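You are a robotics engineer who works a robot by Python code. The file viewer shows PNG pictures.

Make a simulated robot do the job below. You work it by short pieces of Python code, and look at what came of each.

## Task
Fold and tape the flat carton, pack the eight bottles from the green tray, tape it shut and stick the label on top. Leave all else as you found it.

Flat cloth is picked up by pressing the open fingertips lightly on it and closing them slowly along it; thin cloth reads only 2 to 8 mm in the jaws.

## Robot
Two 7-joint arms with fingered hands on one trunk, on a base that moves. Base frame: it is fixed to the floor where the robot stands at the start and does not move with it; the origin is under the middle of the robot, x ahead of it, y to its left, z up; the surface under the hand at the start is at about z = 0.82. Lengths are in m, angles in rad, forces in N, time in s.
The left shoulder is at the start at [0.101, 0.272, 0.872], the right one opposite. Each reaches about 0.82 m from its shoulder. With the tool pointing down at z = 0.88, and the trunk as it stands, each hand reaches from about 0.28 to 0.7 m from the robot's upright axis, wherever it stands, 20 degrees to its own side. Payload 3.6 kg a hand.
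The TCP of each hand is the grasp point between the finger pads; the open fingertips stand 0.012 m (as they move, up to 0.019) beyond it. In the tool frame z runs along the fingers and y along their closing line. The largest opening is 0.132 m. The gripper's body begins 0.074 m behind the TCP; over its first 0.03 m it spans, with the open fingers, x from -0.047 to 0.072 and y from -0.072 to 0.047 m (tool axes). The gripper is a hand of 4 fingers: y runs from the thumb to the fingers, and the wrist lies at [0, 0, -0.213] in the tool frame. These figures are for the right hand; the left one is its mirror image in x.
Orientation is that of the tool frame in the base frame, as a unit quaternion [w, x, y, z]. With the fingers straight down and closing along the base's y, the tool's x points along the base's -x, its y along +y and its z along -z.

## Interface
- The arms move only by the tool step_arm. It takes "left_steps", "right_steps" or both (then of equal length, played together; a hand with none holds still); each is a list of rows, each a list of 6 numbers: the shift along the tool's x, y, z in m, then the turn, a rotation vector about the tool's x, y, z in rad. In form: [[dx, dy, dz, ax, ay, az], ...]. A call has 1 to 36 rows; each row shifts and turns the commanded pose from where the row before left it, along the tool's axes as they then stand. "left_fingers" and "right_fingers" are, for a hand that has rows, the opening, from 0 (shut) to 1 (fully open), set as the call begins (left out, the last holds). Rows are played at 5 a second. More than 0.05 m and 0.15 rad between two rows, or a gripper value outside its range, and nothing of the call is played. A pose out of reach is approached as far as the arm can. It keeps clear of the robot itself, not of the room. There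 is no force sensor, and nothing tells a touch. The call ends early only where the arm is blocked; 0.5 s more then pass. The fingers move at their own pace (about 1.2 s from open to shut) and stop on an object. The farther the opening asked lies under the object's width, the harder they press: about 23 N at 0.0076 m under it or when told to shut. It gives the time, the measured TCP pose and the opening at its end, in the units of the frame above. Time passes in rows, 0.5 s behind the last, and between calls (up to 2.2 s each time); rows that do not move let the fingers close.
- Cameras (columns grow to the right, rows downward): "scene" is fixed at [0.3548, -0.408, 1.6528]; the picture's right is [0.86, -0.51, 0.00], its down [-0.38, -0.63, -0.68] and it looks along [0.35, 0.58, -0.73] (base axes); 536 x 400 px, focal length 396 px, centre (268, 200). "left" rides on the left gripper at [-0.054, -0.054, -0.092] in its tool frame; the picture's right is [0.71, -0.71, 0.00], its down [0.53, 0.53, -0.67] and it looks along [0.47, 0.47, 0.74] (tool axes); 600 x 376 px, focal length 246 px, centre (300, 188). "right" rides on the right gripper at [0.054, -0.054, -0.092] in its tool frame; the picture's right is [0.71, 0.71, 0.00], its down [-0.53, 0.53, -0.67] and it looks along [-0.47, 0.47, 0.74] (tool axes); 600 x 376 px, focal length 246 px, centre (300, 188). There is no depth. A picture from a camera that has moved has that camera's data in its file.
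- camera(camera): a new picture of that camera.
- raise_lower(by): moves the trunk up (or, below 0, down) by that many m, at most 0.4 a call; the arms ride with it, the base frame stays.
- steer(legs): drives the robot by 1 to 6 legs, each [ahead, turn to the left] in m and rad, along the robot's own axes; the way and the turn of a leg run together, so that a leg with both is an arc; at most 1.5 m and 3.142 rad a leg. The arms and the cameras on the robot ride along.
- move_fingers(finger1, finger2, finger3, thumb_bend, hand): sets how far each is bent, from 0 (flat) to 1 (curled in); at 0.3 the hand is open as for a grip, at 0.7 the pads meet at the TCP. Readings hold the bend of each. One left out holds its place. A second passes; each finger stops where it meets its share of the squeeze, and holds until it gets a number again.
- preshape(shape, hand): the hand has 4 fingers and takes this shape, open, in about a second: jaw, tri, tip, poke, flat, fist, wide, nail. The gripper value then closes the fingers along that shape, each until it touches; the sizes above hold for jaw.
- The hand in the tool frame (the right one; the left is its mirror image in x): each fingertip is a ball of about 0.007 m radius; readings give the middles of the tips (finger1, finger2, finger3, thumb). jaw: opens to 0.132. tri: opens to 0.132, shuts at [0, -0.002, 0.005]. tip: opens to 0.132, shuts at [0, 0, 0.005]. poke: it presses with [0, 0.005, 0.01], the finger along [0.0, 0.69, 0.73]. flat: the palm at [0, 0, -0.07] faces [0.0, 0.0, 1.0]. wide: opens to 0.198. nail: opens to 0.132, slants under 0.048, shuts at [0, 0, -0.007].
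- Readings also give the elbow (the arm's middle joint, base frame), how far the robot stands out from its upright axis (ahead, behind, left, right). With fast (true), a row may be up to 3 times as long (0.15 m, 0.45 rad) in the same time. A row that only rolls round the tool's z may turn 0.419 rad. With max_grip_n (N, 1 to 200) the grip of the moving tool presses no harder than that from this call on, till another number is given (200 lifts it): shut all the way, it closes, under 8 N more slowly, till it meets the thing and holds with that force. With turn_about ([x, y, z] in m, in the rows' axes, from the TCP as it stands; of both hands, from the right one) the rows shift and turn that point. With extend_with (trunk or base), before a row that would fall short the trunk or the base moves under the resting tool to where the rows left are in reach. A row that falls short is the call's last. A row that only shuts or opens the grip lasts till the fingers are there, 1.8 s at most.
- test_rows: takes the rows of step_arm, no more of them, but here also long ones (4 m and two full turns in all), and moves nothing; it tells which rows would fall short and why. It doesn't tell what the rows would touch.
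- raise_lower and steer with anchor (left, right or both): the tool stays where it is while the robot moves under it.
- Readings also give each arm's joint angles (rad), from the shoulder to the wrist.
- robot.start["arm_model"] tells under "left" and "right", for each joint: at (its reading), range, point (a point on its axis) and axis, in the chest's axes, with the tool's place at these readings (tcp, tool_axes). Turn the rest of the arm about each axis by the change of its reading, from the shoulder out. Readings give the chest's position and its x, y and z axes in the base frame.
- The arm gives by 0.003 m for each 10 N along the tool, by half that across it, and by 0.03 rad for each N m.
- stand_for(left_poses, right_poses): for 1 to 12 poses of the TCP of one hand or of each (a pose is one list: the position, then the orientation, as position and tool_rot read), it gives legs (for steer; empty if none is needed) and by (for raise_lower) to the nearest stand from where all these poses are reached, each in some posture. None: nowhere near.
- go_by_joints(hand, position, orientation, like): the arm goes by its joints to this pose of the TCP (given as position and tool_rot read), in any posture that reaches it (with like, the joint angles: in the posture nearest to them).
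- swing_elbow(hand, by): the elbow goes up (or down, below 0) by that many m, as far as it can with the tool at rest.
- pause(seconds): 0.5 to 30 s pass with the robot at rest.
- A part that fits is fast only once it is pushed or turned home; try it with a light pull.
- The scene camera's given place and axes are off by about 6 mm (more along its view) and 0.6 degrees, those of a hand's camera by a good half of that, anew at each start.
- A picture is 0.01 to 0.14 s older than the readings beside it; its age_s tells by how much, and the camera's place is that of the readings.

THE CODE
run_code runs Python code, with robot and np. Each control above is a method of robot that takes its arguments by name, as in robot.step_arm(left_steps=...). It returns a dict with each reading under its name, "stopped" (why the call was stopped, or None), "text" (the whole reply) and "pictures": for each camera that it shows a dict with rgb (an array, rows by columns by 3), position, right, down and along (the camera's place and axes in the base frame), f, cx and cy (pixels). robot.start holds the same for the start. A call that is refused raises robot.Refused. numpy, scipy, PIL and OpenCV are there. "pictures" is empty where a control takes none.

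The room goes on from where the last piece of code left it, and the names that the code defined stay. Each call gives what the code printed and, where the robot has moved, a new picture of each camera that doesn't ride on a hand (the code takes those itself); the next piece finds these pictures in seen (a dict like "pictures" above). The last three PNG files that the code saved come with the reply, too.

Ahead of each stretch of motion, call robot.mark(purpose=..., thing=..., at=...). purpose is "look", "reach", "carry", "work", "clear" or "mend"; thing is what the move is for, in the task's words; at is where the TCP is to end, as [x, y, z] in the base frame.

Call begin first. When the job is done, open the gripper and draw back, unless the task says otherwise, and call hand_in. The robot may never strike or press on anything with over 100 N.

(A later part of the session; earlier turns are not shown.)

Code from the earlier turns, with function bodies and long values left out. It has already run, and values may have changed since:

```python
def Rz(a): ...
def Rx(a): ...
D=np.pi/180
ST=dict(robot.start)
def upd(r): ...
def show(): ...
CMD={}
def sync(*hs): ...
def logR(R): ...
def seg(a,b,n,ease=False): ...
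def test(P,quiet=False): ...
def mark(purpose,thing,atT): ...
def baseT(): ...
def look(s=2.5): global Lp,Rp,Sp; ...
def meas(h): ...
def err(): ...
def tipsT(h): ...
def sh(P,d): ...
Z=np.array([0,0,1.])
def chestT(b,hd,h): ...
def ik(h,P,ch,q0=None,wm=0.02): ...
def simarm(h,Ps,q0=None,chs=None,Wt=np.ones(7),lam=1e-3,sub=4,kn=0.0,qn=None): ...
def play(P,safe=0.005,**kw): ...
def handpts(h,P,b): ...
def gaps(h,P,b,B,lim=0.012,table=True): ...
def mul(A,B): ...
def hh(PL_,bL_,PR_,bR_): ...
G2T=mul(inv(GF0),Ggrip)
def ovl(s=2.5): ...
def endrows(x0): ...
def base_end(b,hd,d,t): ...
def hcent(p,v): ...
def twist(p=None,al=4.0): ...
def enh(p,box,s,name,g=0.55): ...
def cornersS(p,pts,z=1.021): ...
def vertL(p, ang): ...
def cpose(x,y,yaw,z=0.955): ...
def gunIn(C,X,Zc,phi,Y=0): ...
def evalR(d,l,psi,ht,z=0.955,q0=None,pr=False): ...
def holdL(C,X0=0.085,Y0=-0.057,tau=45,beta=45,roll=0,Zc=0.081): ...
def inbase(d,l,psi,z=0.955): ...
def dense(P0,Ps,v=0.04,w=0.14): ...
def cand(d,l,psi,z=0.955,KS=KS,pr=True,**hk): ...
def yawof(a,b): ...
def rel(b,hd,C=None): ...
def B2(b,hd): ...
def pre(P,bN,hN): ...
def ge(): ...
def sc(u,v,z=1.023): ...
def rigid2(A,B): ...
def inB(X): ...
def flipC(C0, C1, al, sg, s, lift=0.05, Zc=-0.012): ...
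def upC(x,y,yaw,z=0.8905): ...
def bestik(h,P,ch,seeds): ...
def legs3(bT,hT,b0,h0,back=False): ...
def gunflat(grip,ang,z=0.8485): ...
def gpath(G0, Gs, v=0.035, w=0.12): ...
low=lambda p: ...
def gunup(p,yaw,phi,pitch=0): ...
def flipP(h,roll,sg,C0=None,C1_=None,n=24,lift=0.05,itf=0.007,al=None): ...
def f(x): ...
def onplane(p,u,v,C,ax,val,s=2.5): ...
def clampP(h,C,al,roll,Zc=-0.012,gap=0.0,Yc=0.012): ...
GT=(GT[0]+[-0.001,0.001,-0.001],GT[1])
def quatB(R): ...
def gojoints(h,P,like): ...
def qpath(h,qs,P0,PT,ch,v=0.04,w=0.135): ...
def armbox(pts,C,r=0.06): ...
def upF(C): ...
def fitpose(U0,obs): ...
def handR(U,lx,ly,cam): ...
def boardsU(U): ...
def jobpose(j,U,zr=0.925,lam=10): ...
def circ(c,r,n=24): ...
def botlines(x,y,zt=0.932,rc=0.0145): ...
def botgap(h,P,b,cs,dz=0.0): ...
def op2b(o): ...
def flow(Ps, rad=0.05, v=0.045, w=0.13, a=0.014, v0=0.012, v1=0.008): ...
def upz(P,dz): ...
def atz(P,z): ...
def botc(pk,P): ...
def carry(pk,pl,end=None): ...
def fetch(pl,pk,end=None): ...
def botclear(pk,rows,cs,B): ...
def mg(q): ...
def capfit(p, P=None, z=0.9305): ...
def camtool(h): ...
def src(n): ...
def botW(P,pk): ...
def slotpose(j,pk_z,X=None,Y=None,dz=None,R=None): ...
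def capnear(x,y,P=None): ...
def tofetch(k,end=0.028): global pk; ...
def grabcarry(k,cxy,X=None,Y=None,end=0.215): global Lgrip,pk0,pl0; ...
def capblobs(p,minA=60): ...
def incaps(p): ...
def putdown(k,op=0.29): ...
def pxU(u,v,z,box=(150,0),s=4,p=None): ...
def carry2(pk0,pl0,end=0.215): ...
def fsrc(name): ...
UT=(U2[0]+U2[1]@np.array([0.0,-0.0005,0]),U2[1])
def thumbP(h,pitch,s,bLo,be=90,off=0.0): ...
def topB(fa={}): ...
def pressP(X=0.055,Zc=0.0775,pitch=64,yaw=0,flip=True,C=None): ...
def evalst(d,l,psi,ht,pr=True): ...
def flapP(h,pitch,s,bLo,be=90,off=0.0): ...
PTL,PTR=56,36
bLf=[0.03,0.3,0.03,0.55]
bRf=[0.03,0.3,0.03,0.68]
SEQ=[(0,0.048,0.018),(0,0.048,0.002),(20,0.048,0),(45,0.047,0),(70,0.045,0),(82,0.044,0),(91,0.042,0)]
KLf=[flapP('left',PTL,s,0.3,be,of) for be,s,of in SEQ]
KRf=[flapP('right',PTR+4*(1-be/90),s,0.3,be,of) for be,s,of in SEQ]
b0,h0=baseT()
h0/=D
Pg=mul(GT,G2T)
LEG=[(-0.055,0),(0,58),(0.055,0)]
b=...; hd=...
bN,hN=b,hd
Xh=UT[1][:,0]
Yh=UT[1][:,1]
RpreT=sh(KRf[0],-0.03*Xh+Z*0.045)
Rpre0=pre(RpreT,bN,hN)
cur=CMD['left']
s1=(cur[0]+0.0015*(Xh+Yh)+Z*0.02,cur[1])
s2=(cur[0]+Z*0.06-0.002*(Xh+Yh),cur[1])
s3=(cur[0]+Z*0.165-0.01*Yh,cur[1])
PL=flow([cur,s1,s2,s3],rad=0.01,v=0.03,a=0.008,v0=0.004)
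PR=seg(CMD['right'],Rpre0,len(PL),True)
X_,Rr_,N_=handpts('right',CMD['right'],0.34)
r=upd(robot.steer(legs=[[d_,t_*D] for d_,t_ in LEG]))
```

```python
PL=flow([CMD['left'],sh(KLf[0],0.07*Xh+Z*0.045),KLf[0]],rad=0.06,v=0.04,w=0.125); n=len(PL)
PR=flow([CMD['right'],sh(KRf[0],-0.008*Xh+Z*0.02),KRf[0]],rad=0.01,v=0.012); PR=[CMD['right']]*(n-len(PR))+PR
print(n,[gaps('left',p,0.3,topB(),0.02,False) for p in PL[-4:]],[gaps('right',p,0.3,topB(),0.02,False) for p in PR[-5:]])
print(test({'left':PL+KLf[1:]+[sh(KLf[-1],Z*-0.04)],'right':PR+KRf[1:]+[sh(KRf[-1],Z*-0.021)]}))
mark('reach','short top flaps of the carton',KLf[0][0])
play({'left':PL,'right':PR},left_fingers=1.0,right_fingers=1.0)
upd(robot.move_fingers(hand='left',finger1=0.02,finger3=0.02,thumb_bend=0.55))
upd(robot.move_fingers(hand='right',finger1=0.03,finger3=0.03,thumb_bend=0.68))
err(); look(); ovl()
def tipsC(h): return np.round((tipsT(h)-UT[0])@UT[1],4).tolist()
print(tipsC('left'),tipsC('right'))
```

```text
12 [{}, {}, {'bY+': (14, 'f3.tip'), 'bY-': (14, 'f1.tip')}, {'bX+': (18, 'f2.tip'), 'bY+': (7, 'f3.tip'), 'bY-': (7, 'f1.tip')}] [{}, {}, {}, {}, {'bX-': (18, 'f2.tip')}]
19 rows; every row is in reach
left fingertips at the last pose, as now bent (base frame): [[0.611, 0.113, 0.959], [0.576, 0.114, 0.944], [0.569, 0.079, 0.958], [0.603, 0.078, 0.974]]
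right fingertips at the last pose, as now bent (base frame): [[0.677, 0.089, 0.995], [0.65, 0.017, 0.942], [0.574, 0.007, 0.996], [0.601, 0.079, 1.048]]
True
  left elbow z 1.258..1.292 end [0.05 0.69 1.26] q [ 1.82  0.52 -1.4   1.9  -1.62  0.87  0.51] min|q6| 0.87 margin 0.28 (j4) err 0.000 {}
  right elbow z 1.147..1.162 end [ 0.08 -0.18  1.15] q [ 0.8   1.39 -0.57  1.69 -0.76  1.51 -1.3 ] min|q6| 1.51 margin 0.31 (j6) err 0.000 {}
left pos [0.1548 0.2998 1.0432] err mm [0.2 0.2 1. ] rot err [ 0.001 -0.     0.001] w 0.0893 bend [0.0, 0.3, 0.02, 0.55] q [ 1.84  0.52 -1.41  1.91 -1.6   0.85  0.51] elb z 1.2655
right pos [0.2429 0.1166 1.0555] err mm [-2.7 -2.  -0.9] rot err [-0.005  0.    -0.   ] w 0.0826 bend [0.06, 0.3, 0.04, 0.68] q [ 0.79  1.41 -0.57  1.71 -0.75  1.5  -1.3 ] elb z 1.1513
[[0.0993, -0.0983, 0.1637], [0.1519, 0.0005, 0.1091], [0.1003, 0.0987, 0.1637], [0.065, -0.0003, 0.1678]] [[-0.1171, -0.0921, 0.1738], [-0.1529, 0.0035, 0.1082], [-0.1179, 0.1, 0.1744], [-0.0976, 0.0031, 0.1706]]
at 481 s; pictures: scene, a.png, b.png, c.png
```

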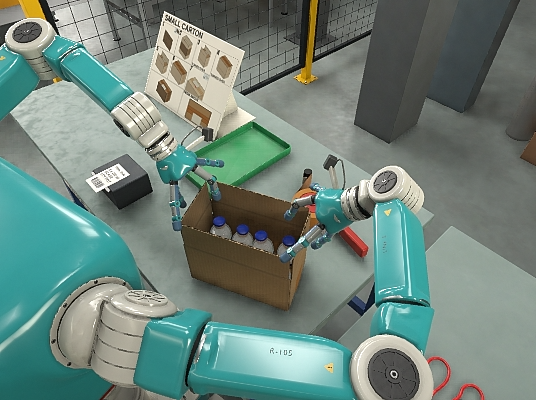

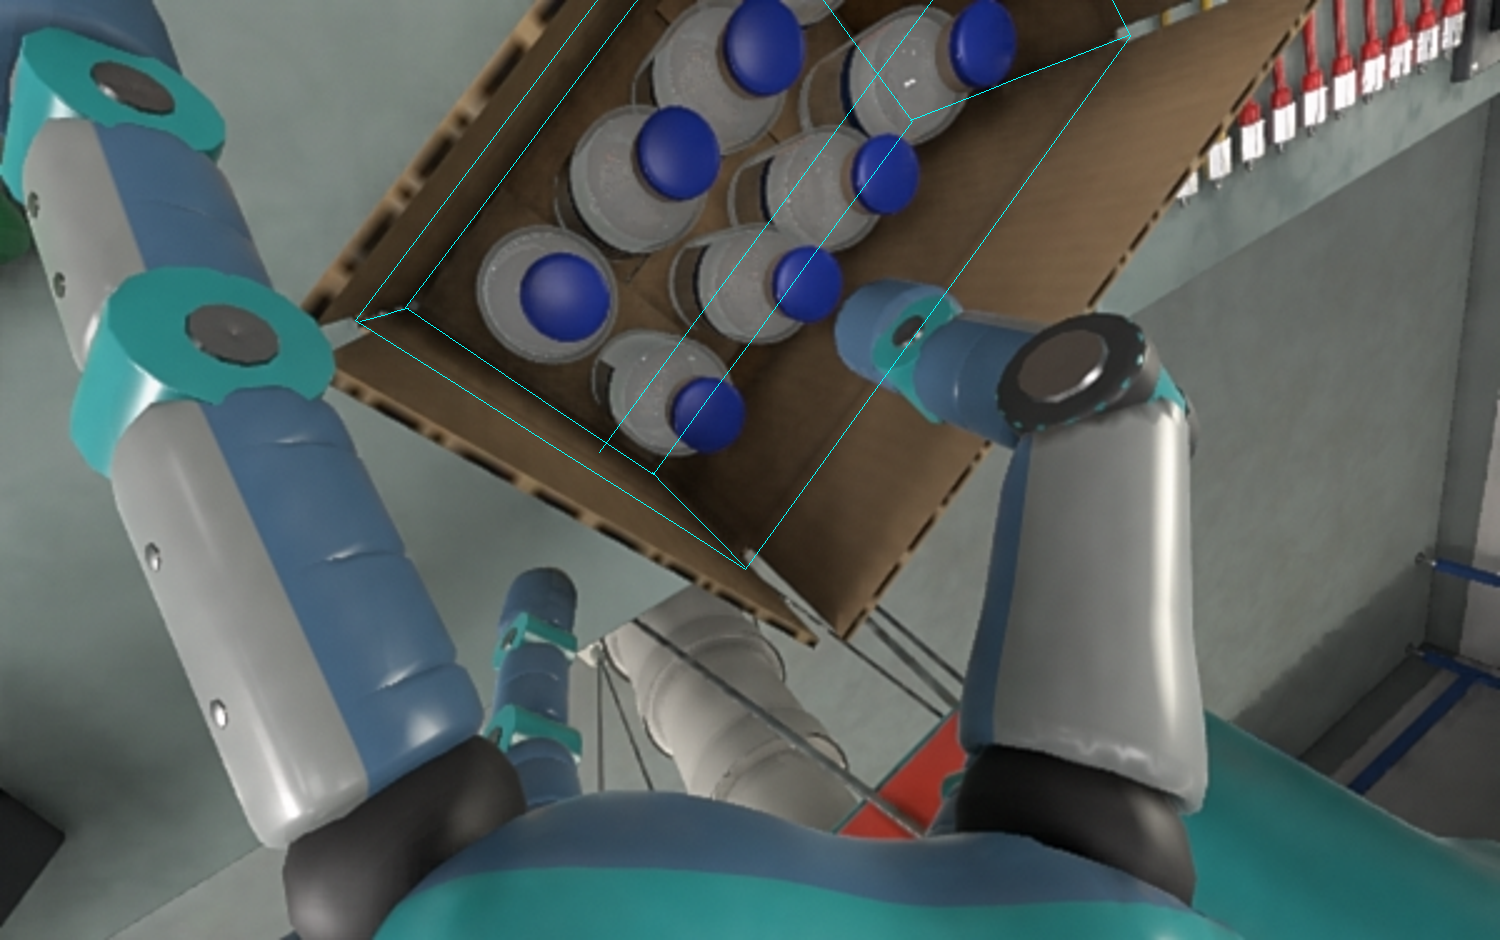

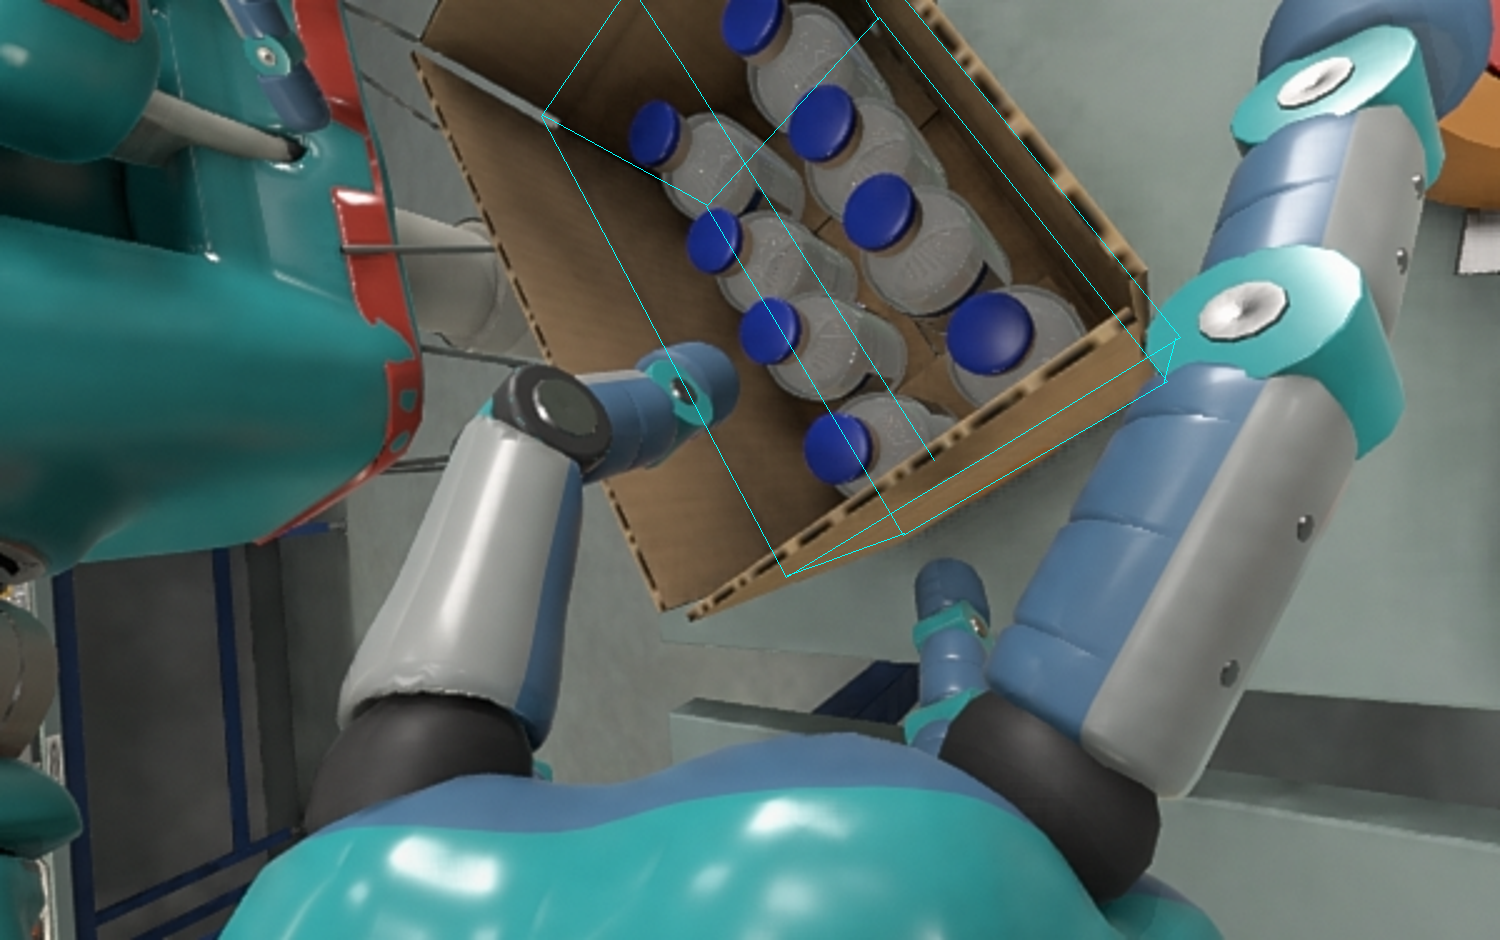

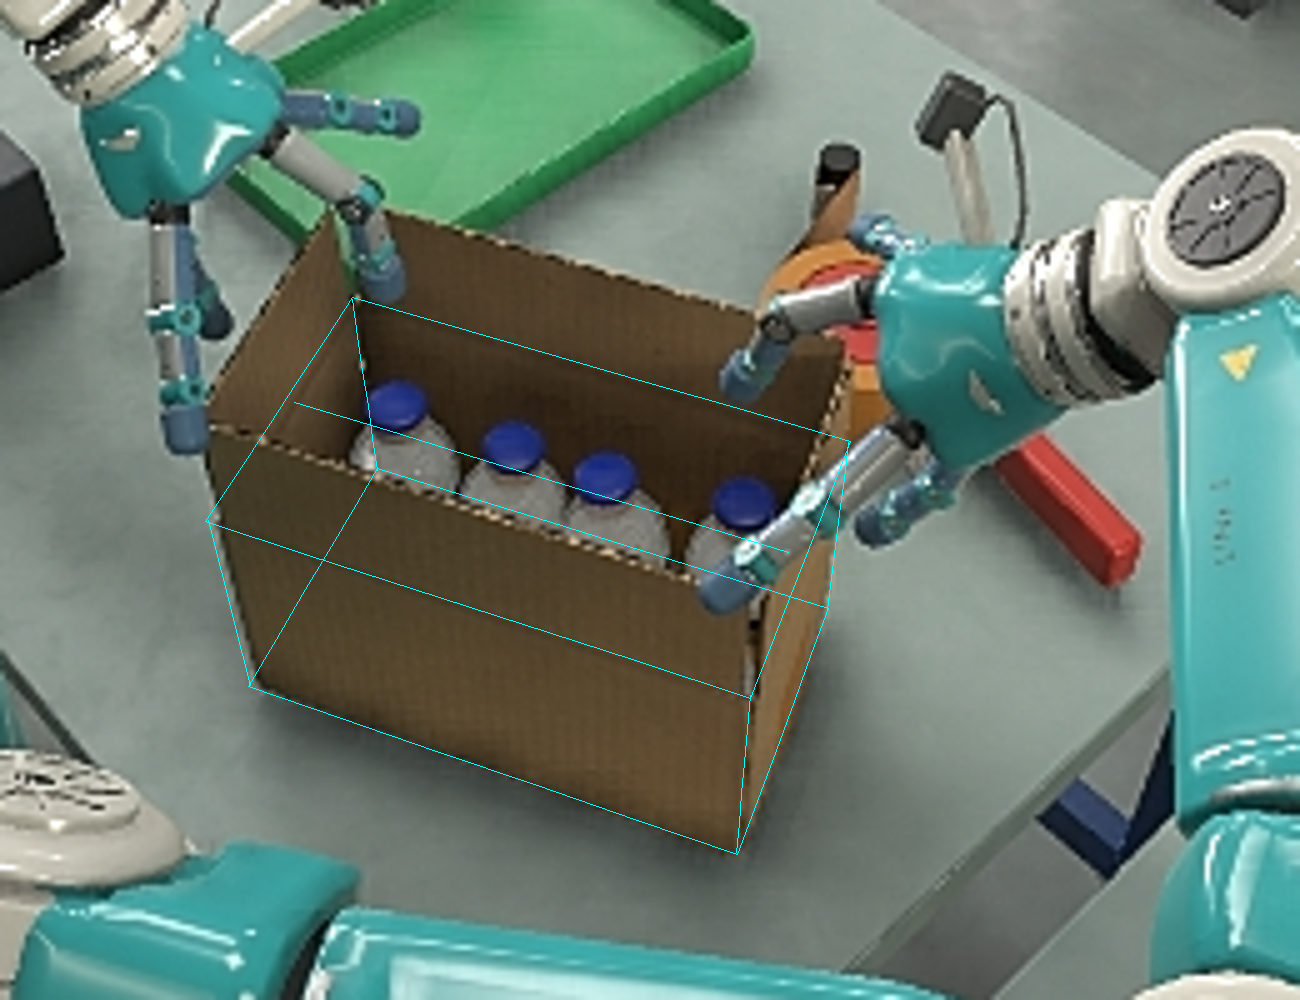

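```python
CMD['right']=(CMD['right'][0]+np.array([-0.0024,-0.0019,-0.0006]),Rx(-0.003)@CMD['right'][1])
PL=flow([CMD['left']]+KLf[1:],rad=0.006,v=0.011,a=0.004,v0=0.005,v1=0.004); n=len(PL)
PRf=flow([CMD['right']]+KRf[1:],rad=0.006,v=0.002); PR=[PRf[int(round(i))] for i in np.interp(np.cumsum([np.linalg.norm(a[0]-b[0]) for a,b in zip([CMD['left']]+PL,PL)]),[0,sum(np.linalg.norm(a[0]-b[0]) for a,b in zip([CMD['left']]+PL,PL))],[0,len(PRf)-1])]
print(n,min(hh(a,bLf,b,bRf)[0] for a,b in zip(PL,PR)),[gaps('left',p,bLf,{k:v for k,v in topB().items() if 'X' not in k},0.012,False) for p in PL[-2:]],[gaps('right',p,bRf,{k:v for k,v in topB().items() if 'X' not in k},0.012,False) for p in PR[-2:]])
mark('work','short top flaps of the carton',KLf[-1][0])
play({'left':PL,'right':PR}); err(); look(); ovl(); print(tipsC('left'),tipsC('right'))
```

```text
10 0.014 [{'bY+': (9, 'f3.m'), 'bY-': (9, 'f1.m')}, {'bY+': (5, 'f3.m'), 'bY-': (5, 'f1.m')}] [{}, {'bY+': (12, 'f3.m'), 'bY-': (12, 'f1.m')}]
  left elbow z 1.234..1.264 end [0.07 0.62 1.23] q [ 1.81  0.29 -1.46  1.64 -1.64  0.81  0.46] min|q6| 0.81 margin 0.63 (j4) err 0.000 {}
  right elbow z 1.118..1.149 end [ 0.09 -0.18  1.12] q [ 0.74  1.31 -0.61  1.85 -0.81  1.31 -1.24] min|q6| 1.31 margin 0.53 (j6) err 0.000 {}
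left pos [0.1857 0.2373 1.0069] err mm [-0.3 -0.1  3.9] rot err [0.011 0.004 0.001] w 0.0893 bend [0.0, 0.27, 0.02, 0.55] q [ 1.82  0.28 -1.45  1.63 -1.62  0.83  0.45] elb z 1.2358
right pos [0.2183 0.1773 1.0229] err mm [2.  0.4 2.9] rot err [-0.002 -0.004  0.   ] w 0.0826 bend [0.06, 0.3, 0.04, 0.68] q [ 0.74  1.31 -0.6   1.84 -0.81  1.32 -1.23] elb z 1.1193
[[0.0295, -0.0978, 0.1275], [0.0858, 0.0005, 0.0734], [0.0305, 0.0992, 0.1273], [-0.0049, 0.0003, 0.1312]] [[-0.0522, -0.0973, 0.1411], [-0.0833, -0.0021, 0.0727], [-0.0531, 0.0948, 0.1407], [-0.0338, -0.002, 0.1395]]
at 483 s; pictures: scene, a.png, b.png, c.png
```

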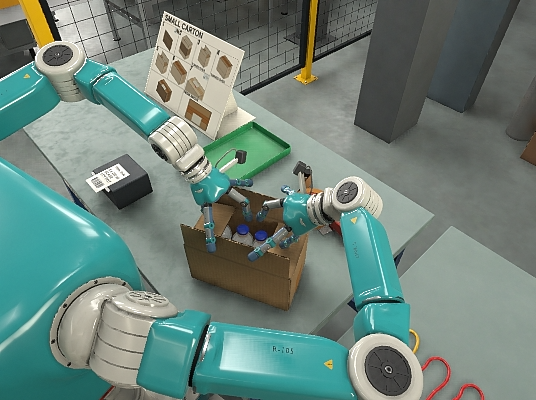

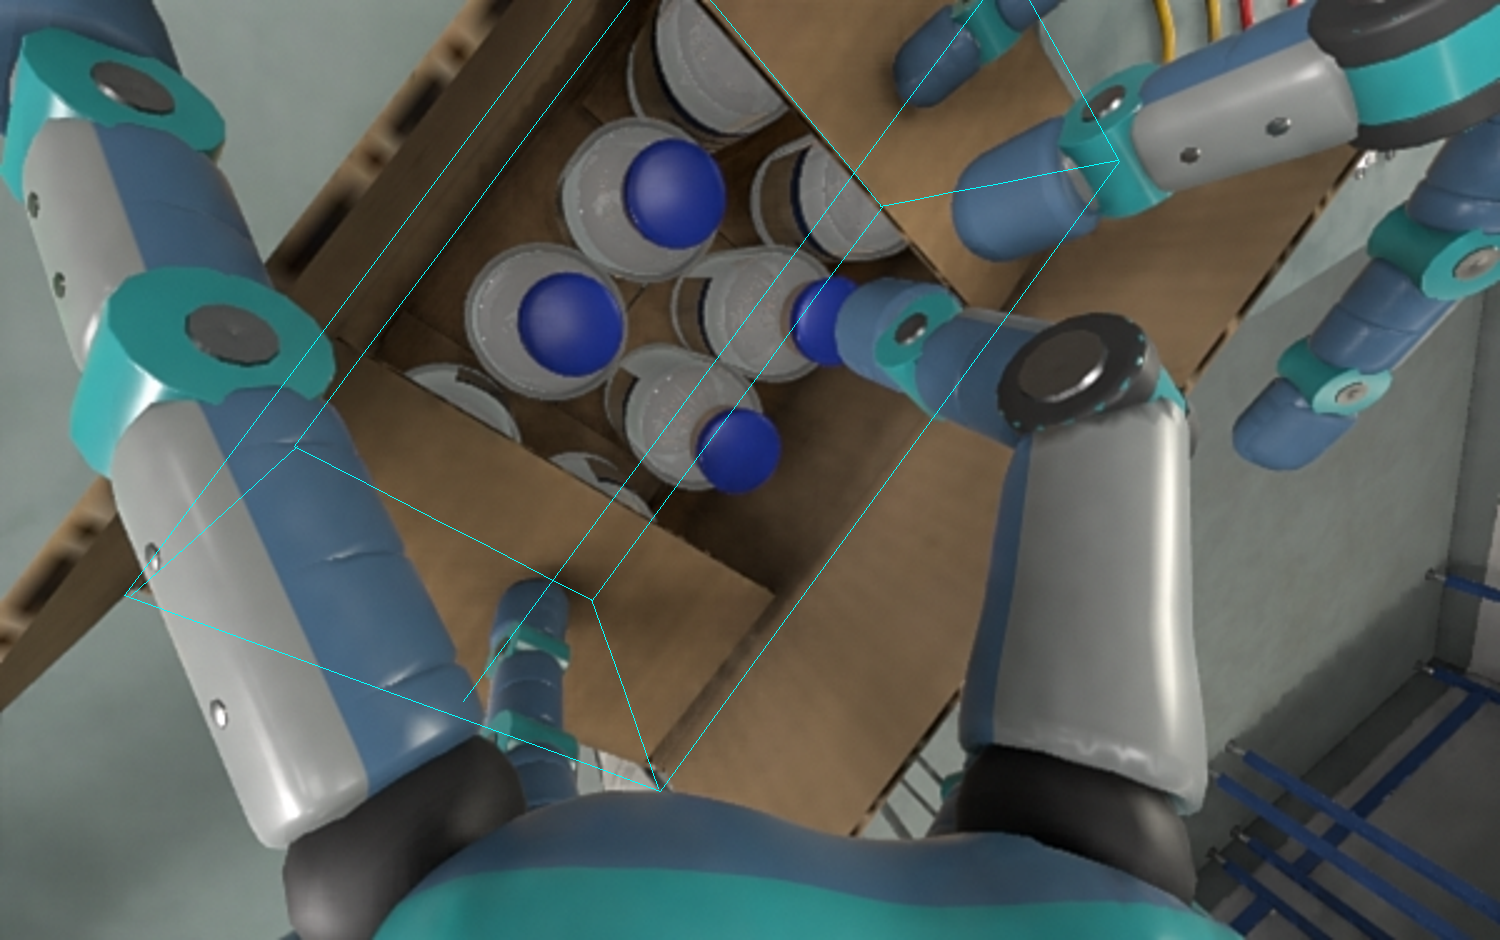

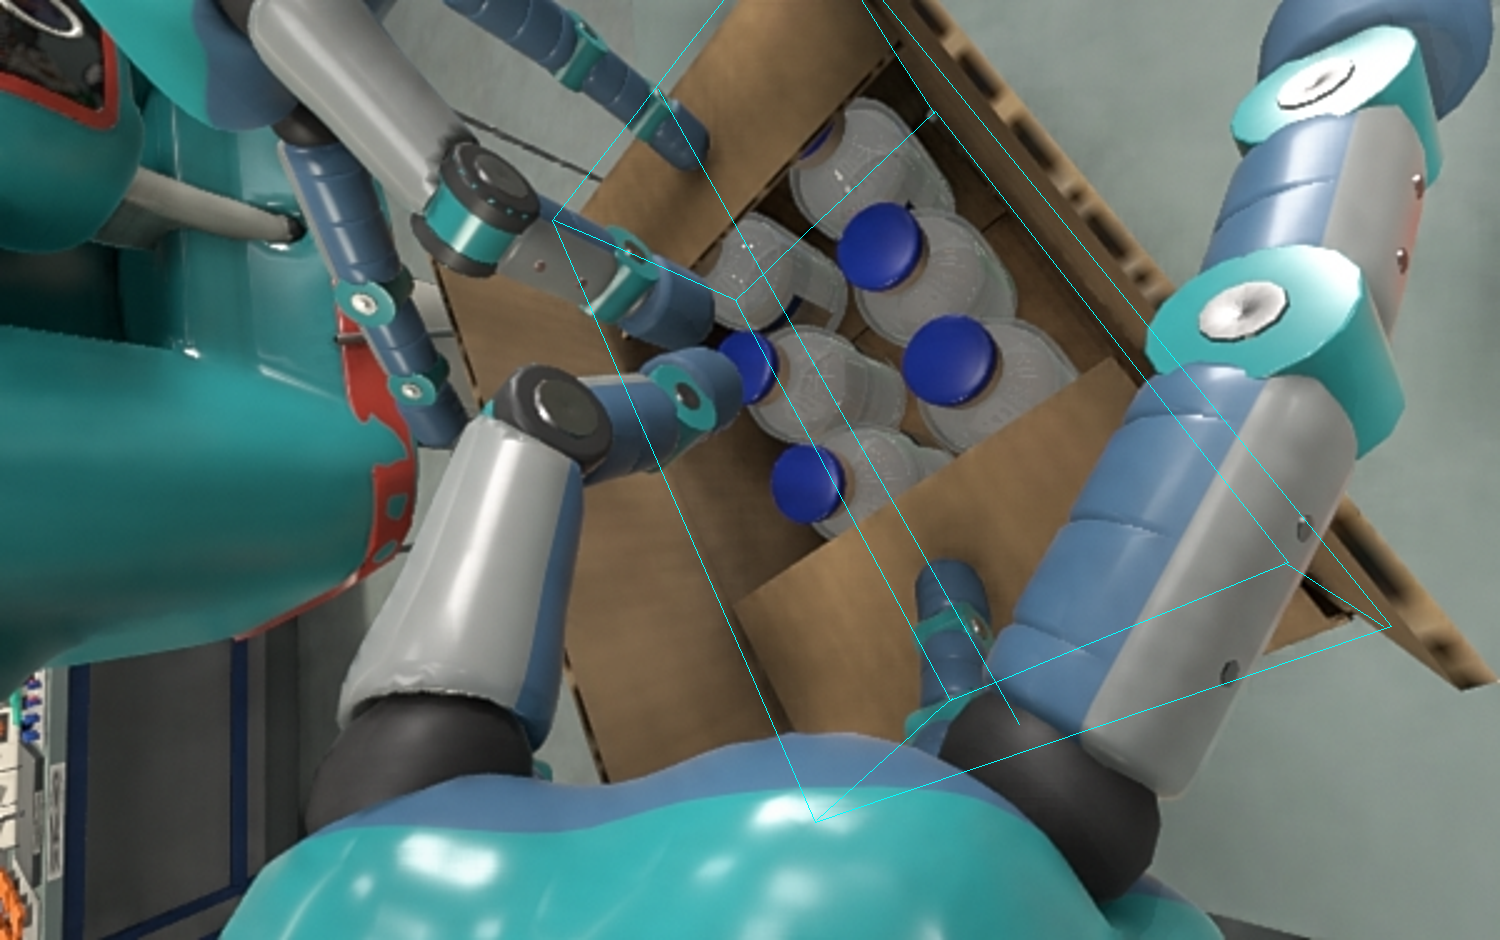

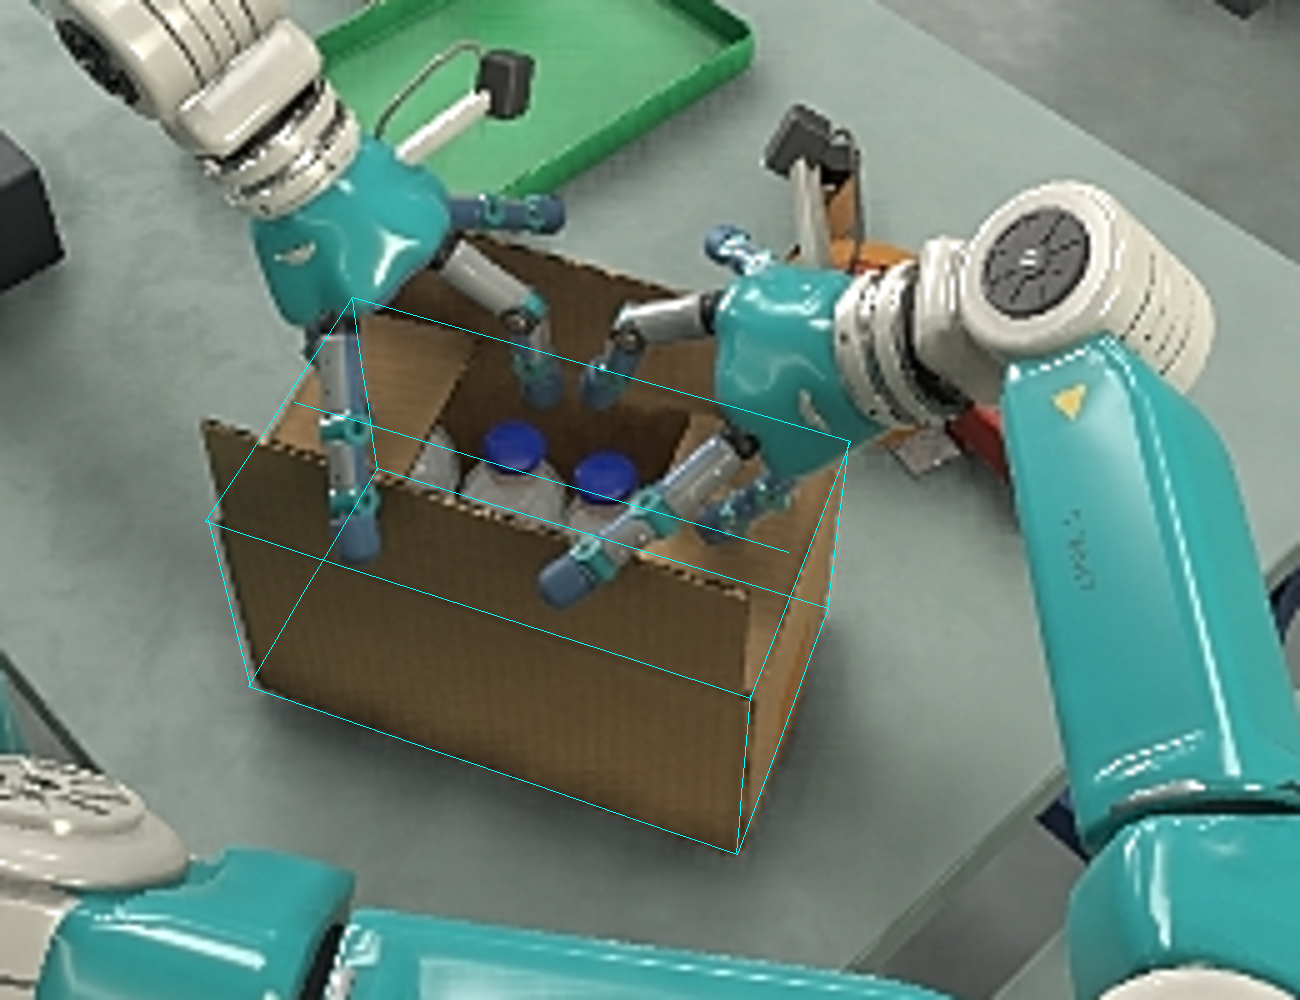

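```python
L1_=sh(CMD['left'],[0,0,-0.004]); R1_=sh(CMD['right'],Z*-0.0025+0.0015*Yh)
mark('work','long top flaps of the carton',L1_[0])
play({'left':[L1_],'right':[R1_]})
upd(robot.move_fingers(hand='left',finger1=0.52,finger3=0.52)); err(); look(); ovl(); print(tipsC('left'),tipsC('right'))
```

```text
left elbow z 1.230..1.230 end [0.07 0.62 1.23] q [ 1.8   0.28 -1.46  1.64 -1.65  0.81  0.46] min|q6| 0.81 margin 0.68 (j2) err 0.000 {}
  right elbow z 1.117..1.117 end [ 0.09 -0.18  1.12] q [ 0.73  1.31 -0.61  1.85 -0.81  1.31 -1.24] min|q6| 1.31 margin 0.66 (j4) err 0.000 {}
left pos [0.1853 0.2386 1.0047] err mm [-0.6  1.1  5.7] rot err [ 0.005 -0.001  0.001] w 0.0632 bend [0.31, 0.28, 0.32, 0.55] q [ 1.83  0.29 -1.47  1.64 -1.63  0.81  0.47] elb z 1.2379
right pos [0.2165 0.1791 1.021 ] err mm [1.5 2.8 3.5] rot err [-0.    -0.003  0.002] w 0.0826 bend [0.06, 0.3, 0.04, 0.68] q [ 0.74  1.31 -0.6   1.85 -0.81  1.31 -1.24] elb z 1.1191
[[0.0228, -0.0707, 0.1119], [0.0862, -0.0002, 0.0703], [0.0229, 0.069, 0.1105], [-0.0035, 0.0001, 0.1291]] [[-0.0496, -0.0965, 0.1392], [-0.08, -0.0024, 0.0707], [-0.0508, 0.0956, 0.1387], [-0.0314, -0.0012, 0.1376]]
at 485 s; pictures: scene, a.png, b.png, c.png
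```

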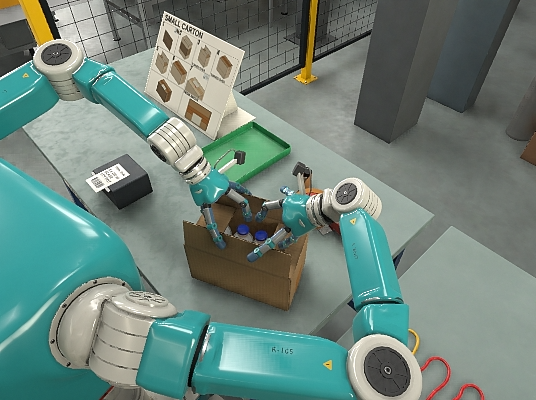

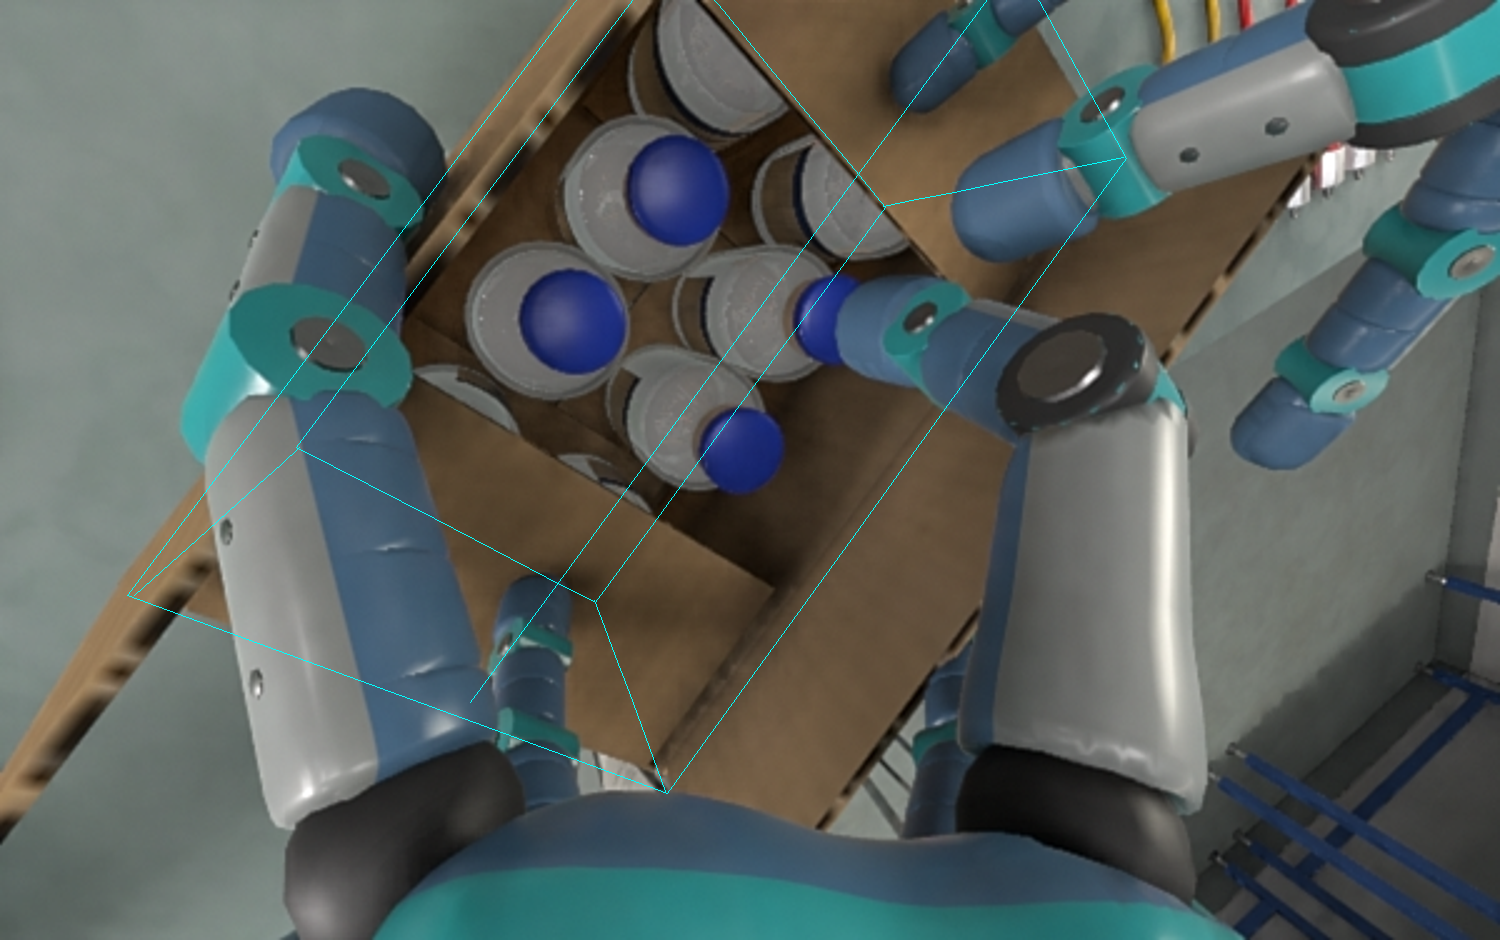

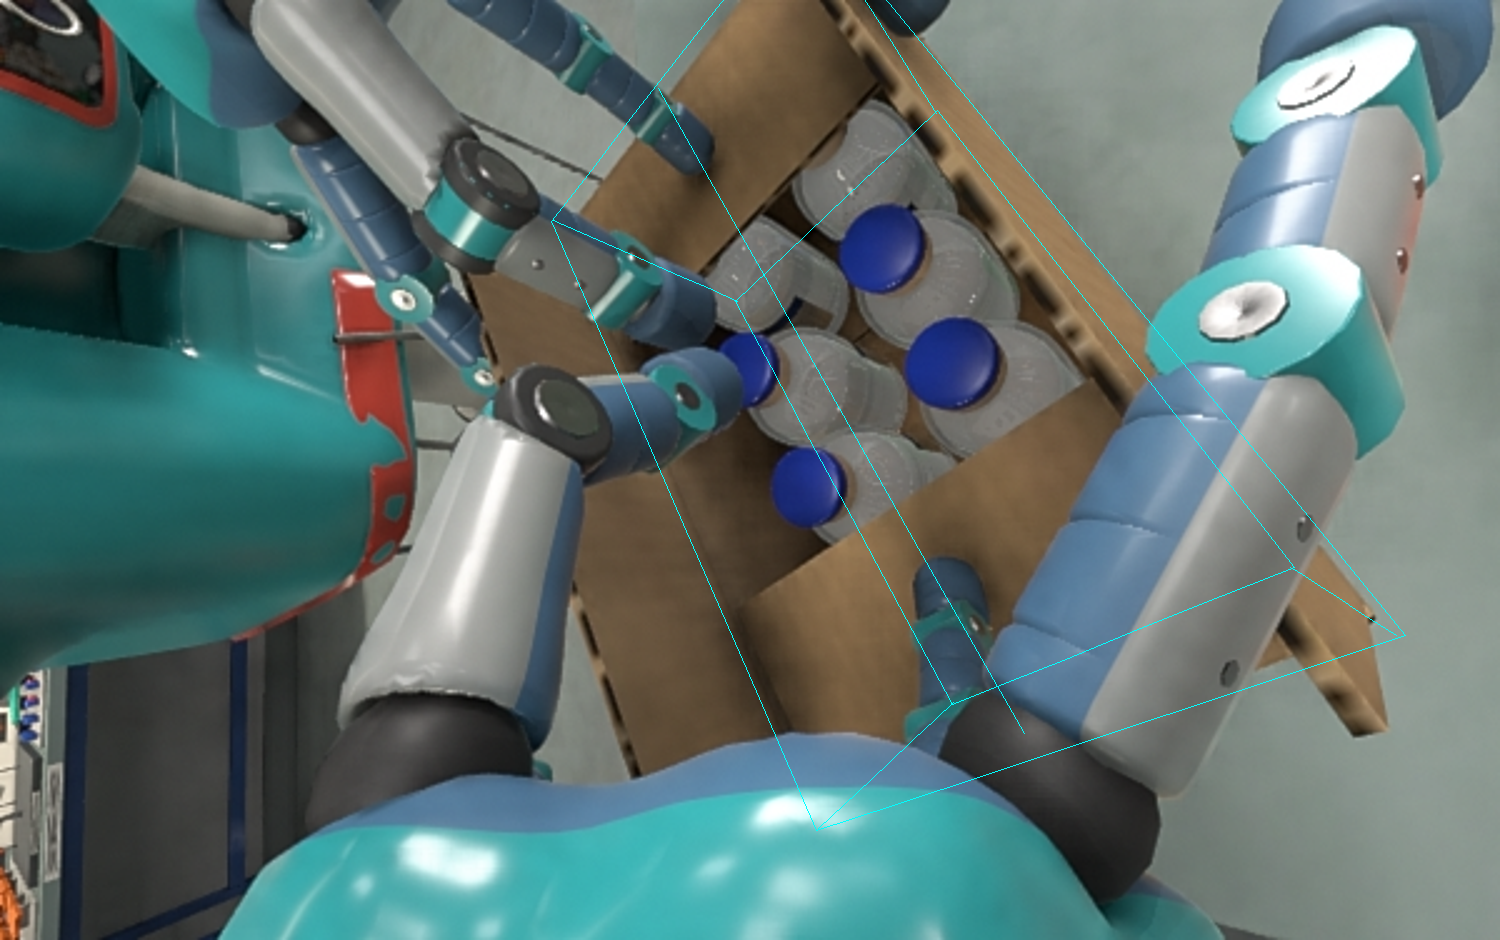

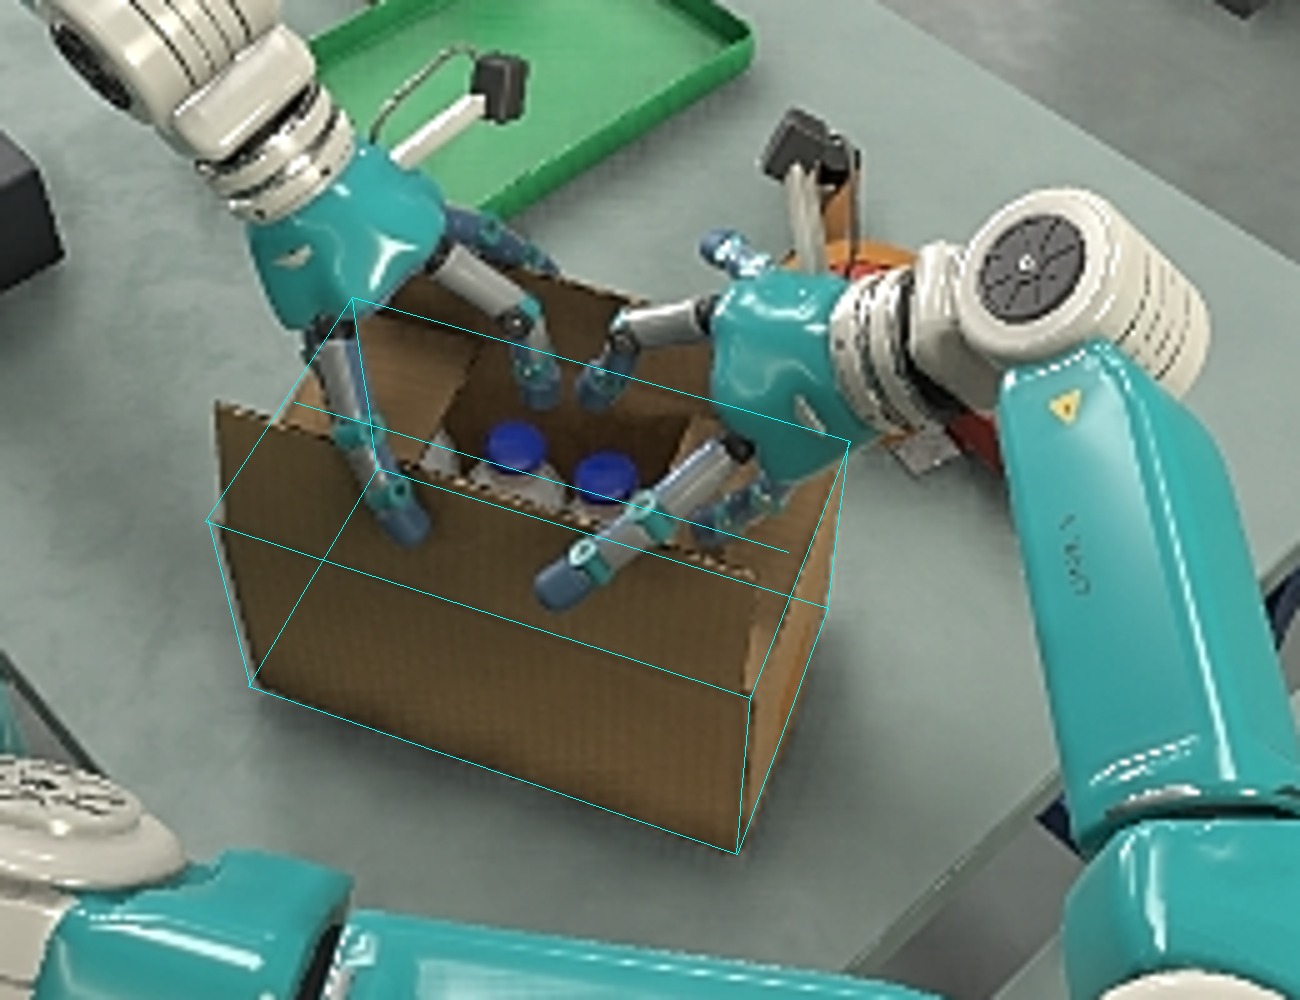

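```python
R1_=sh(flapP('right',36,0.042,0.45,92),Z*-0.003+0.001*Yh); print(np.round((R1_[0]-CMD['right'][0])@UT[1],4))
Bq=topB({'bX+':90,'bX-':92,'bY+':13,'bY-':13})
print(gaps('right',CMD['right'],[0.26,0.45,0.26,0.68],Bq,0.02,False),gaps('right',R1_,[0.26,0.45,0.26,0.68],Bq,0.02,False),hh(meas('left'),[0.3,0.3,0.3,0.55],R1_,[0.26,0.45,0.26,0.68]))
mark('work','long top flaps of the carton',R1_[0])
upd(robot.move_fingers(hand='right',finger1=0.26,finger3=0.26,finger2=0.45)); print(ST['right_bend'],ST['left_bend'])
play({'right':seg(CMD['right'],R1_,3,True)}); print(ST['right_bend'],ST['left_bend'])
upd(robot.move_fingers(hand='right',finger1=0.48,finger3=0.48)); err(); look(); ovl(); print(tipsC('left'),tipsC('right'))
```

```text
[-0.0146 -0.0005 -0.0217]
{'bY+': (7, 'f3.m'), 'bX-': (19, 'f2.tip'), 'bY-': (4, 'f1.m')} {'bY+': (-7, 'f3.p'), 'wX-': (5, 'f2.m'), 'bX-': (-3, 'f2.tip'), 'bY-': (-9, 'f1.p')} (np.float64(0.031), 'th.tip', 'th.d')
[0.26, 0.35, 0.26, 0.68] [0.31, 0.28, 0.32, 0.55]
  right elbow z 1.110..1.115 end [ 0.08 -0.18  1.11] q [ 0.68  1.3  -0.61  1.8  -0.82  1.33 -1.32] min|q6| 1.32 margin 0.68 (j6) err 0.000 {}
[0.27, 0.4, 0.26, 0.68] [0.32, 0.28, 0.33, 0.55]
left pos [0.1852 0.2385 1.0043] err mm [-0.7  1.1  5.3] rot err [0.007 0.    0.001] w 0.0609 bend [0.32, 0.28, 0.34, 0.55] q [ 1.83  0.28 -1.47  1.63 -1.62  0.81  0.46] elb z 1.24
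right pos [0.222  0.1674 1.0022] err mm [-0.   3.9  6.4] rot err [-0.004 -0.004  0.003] w 0.0598 bend [0.29, 0.4, 0.3, 0.68] q [ 0.7   1.3  -0.61  1.81 -0.82  1.33 -1.3 ] elb z 1.1125
[[0.023, -0.0683, 0.1114], [0.0843, -0.0008, 0.071], [0.0214, 0.067, 0.1101], [-0.0035, 0.0002, 0.1287]] [[-0.0509, -0.0751, 0.1116], [-0.0818, -0.0014, 0.0641], [-0.0512, 0.0723, 0.1107], [-0.0444, -0.0008, 0.1188]]
at 489 s; pictures: scene, a.png, b.png, c.png
```

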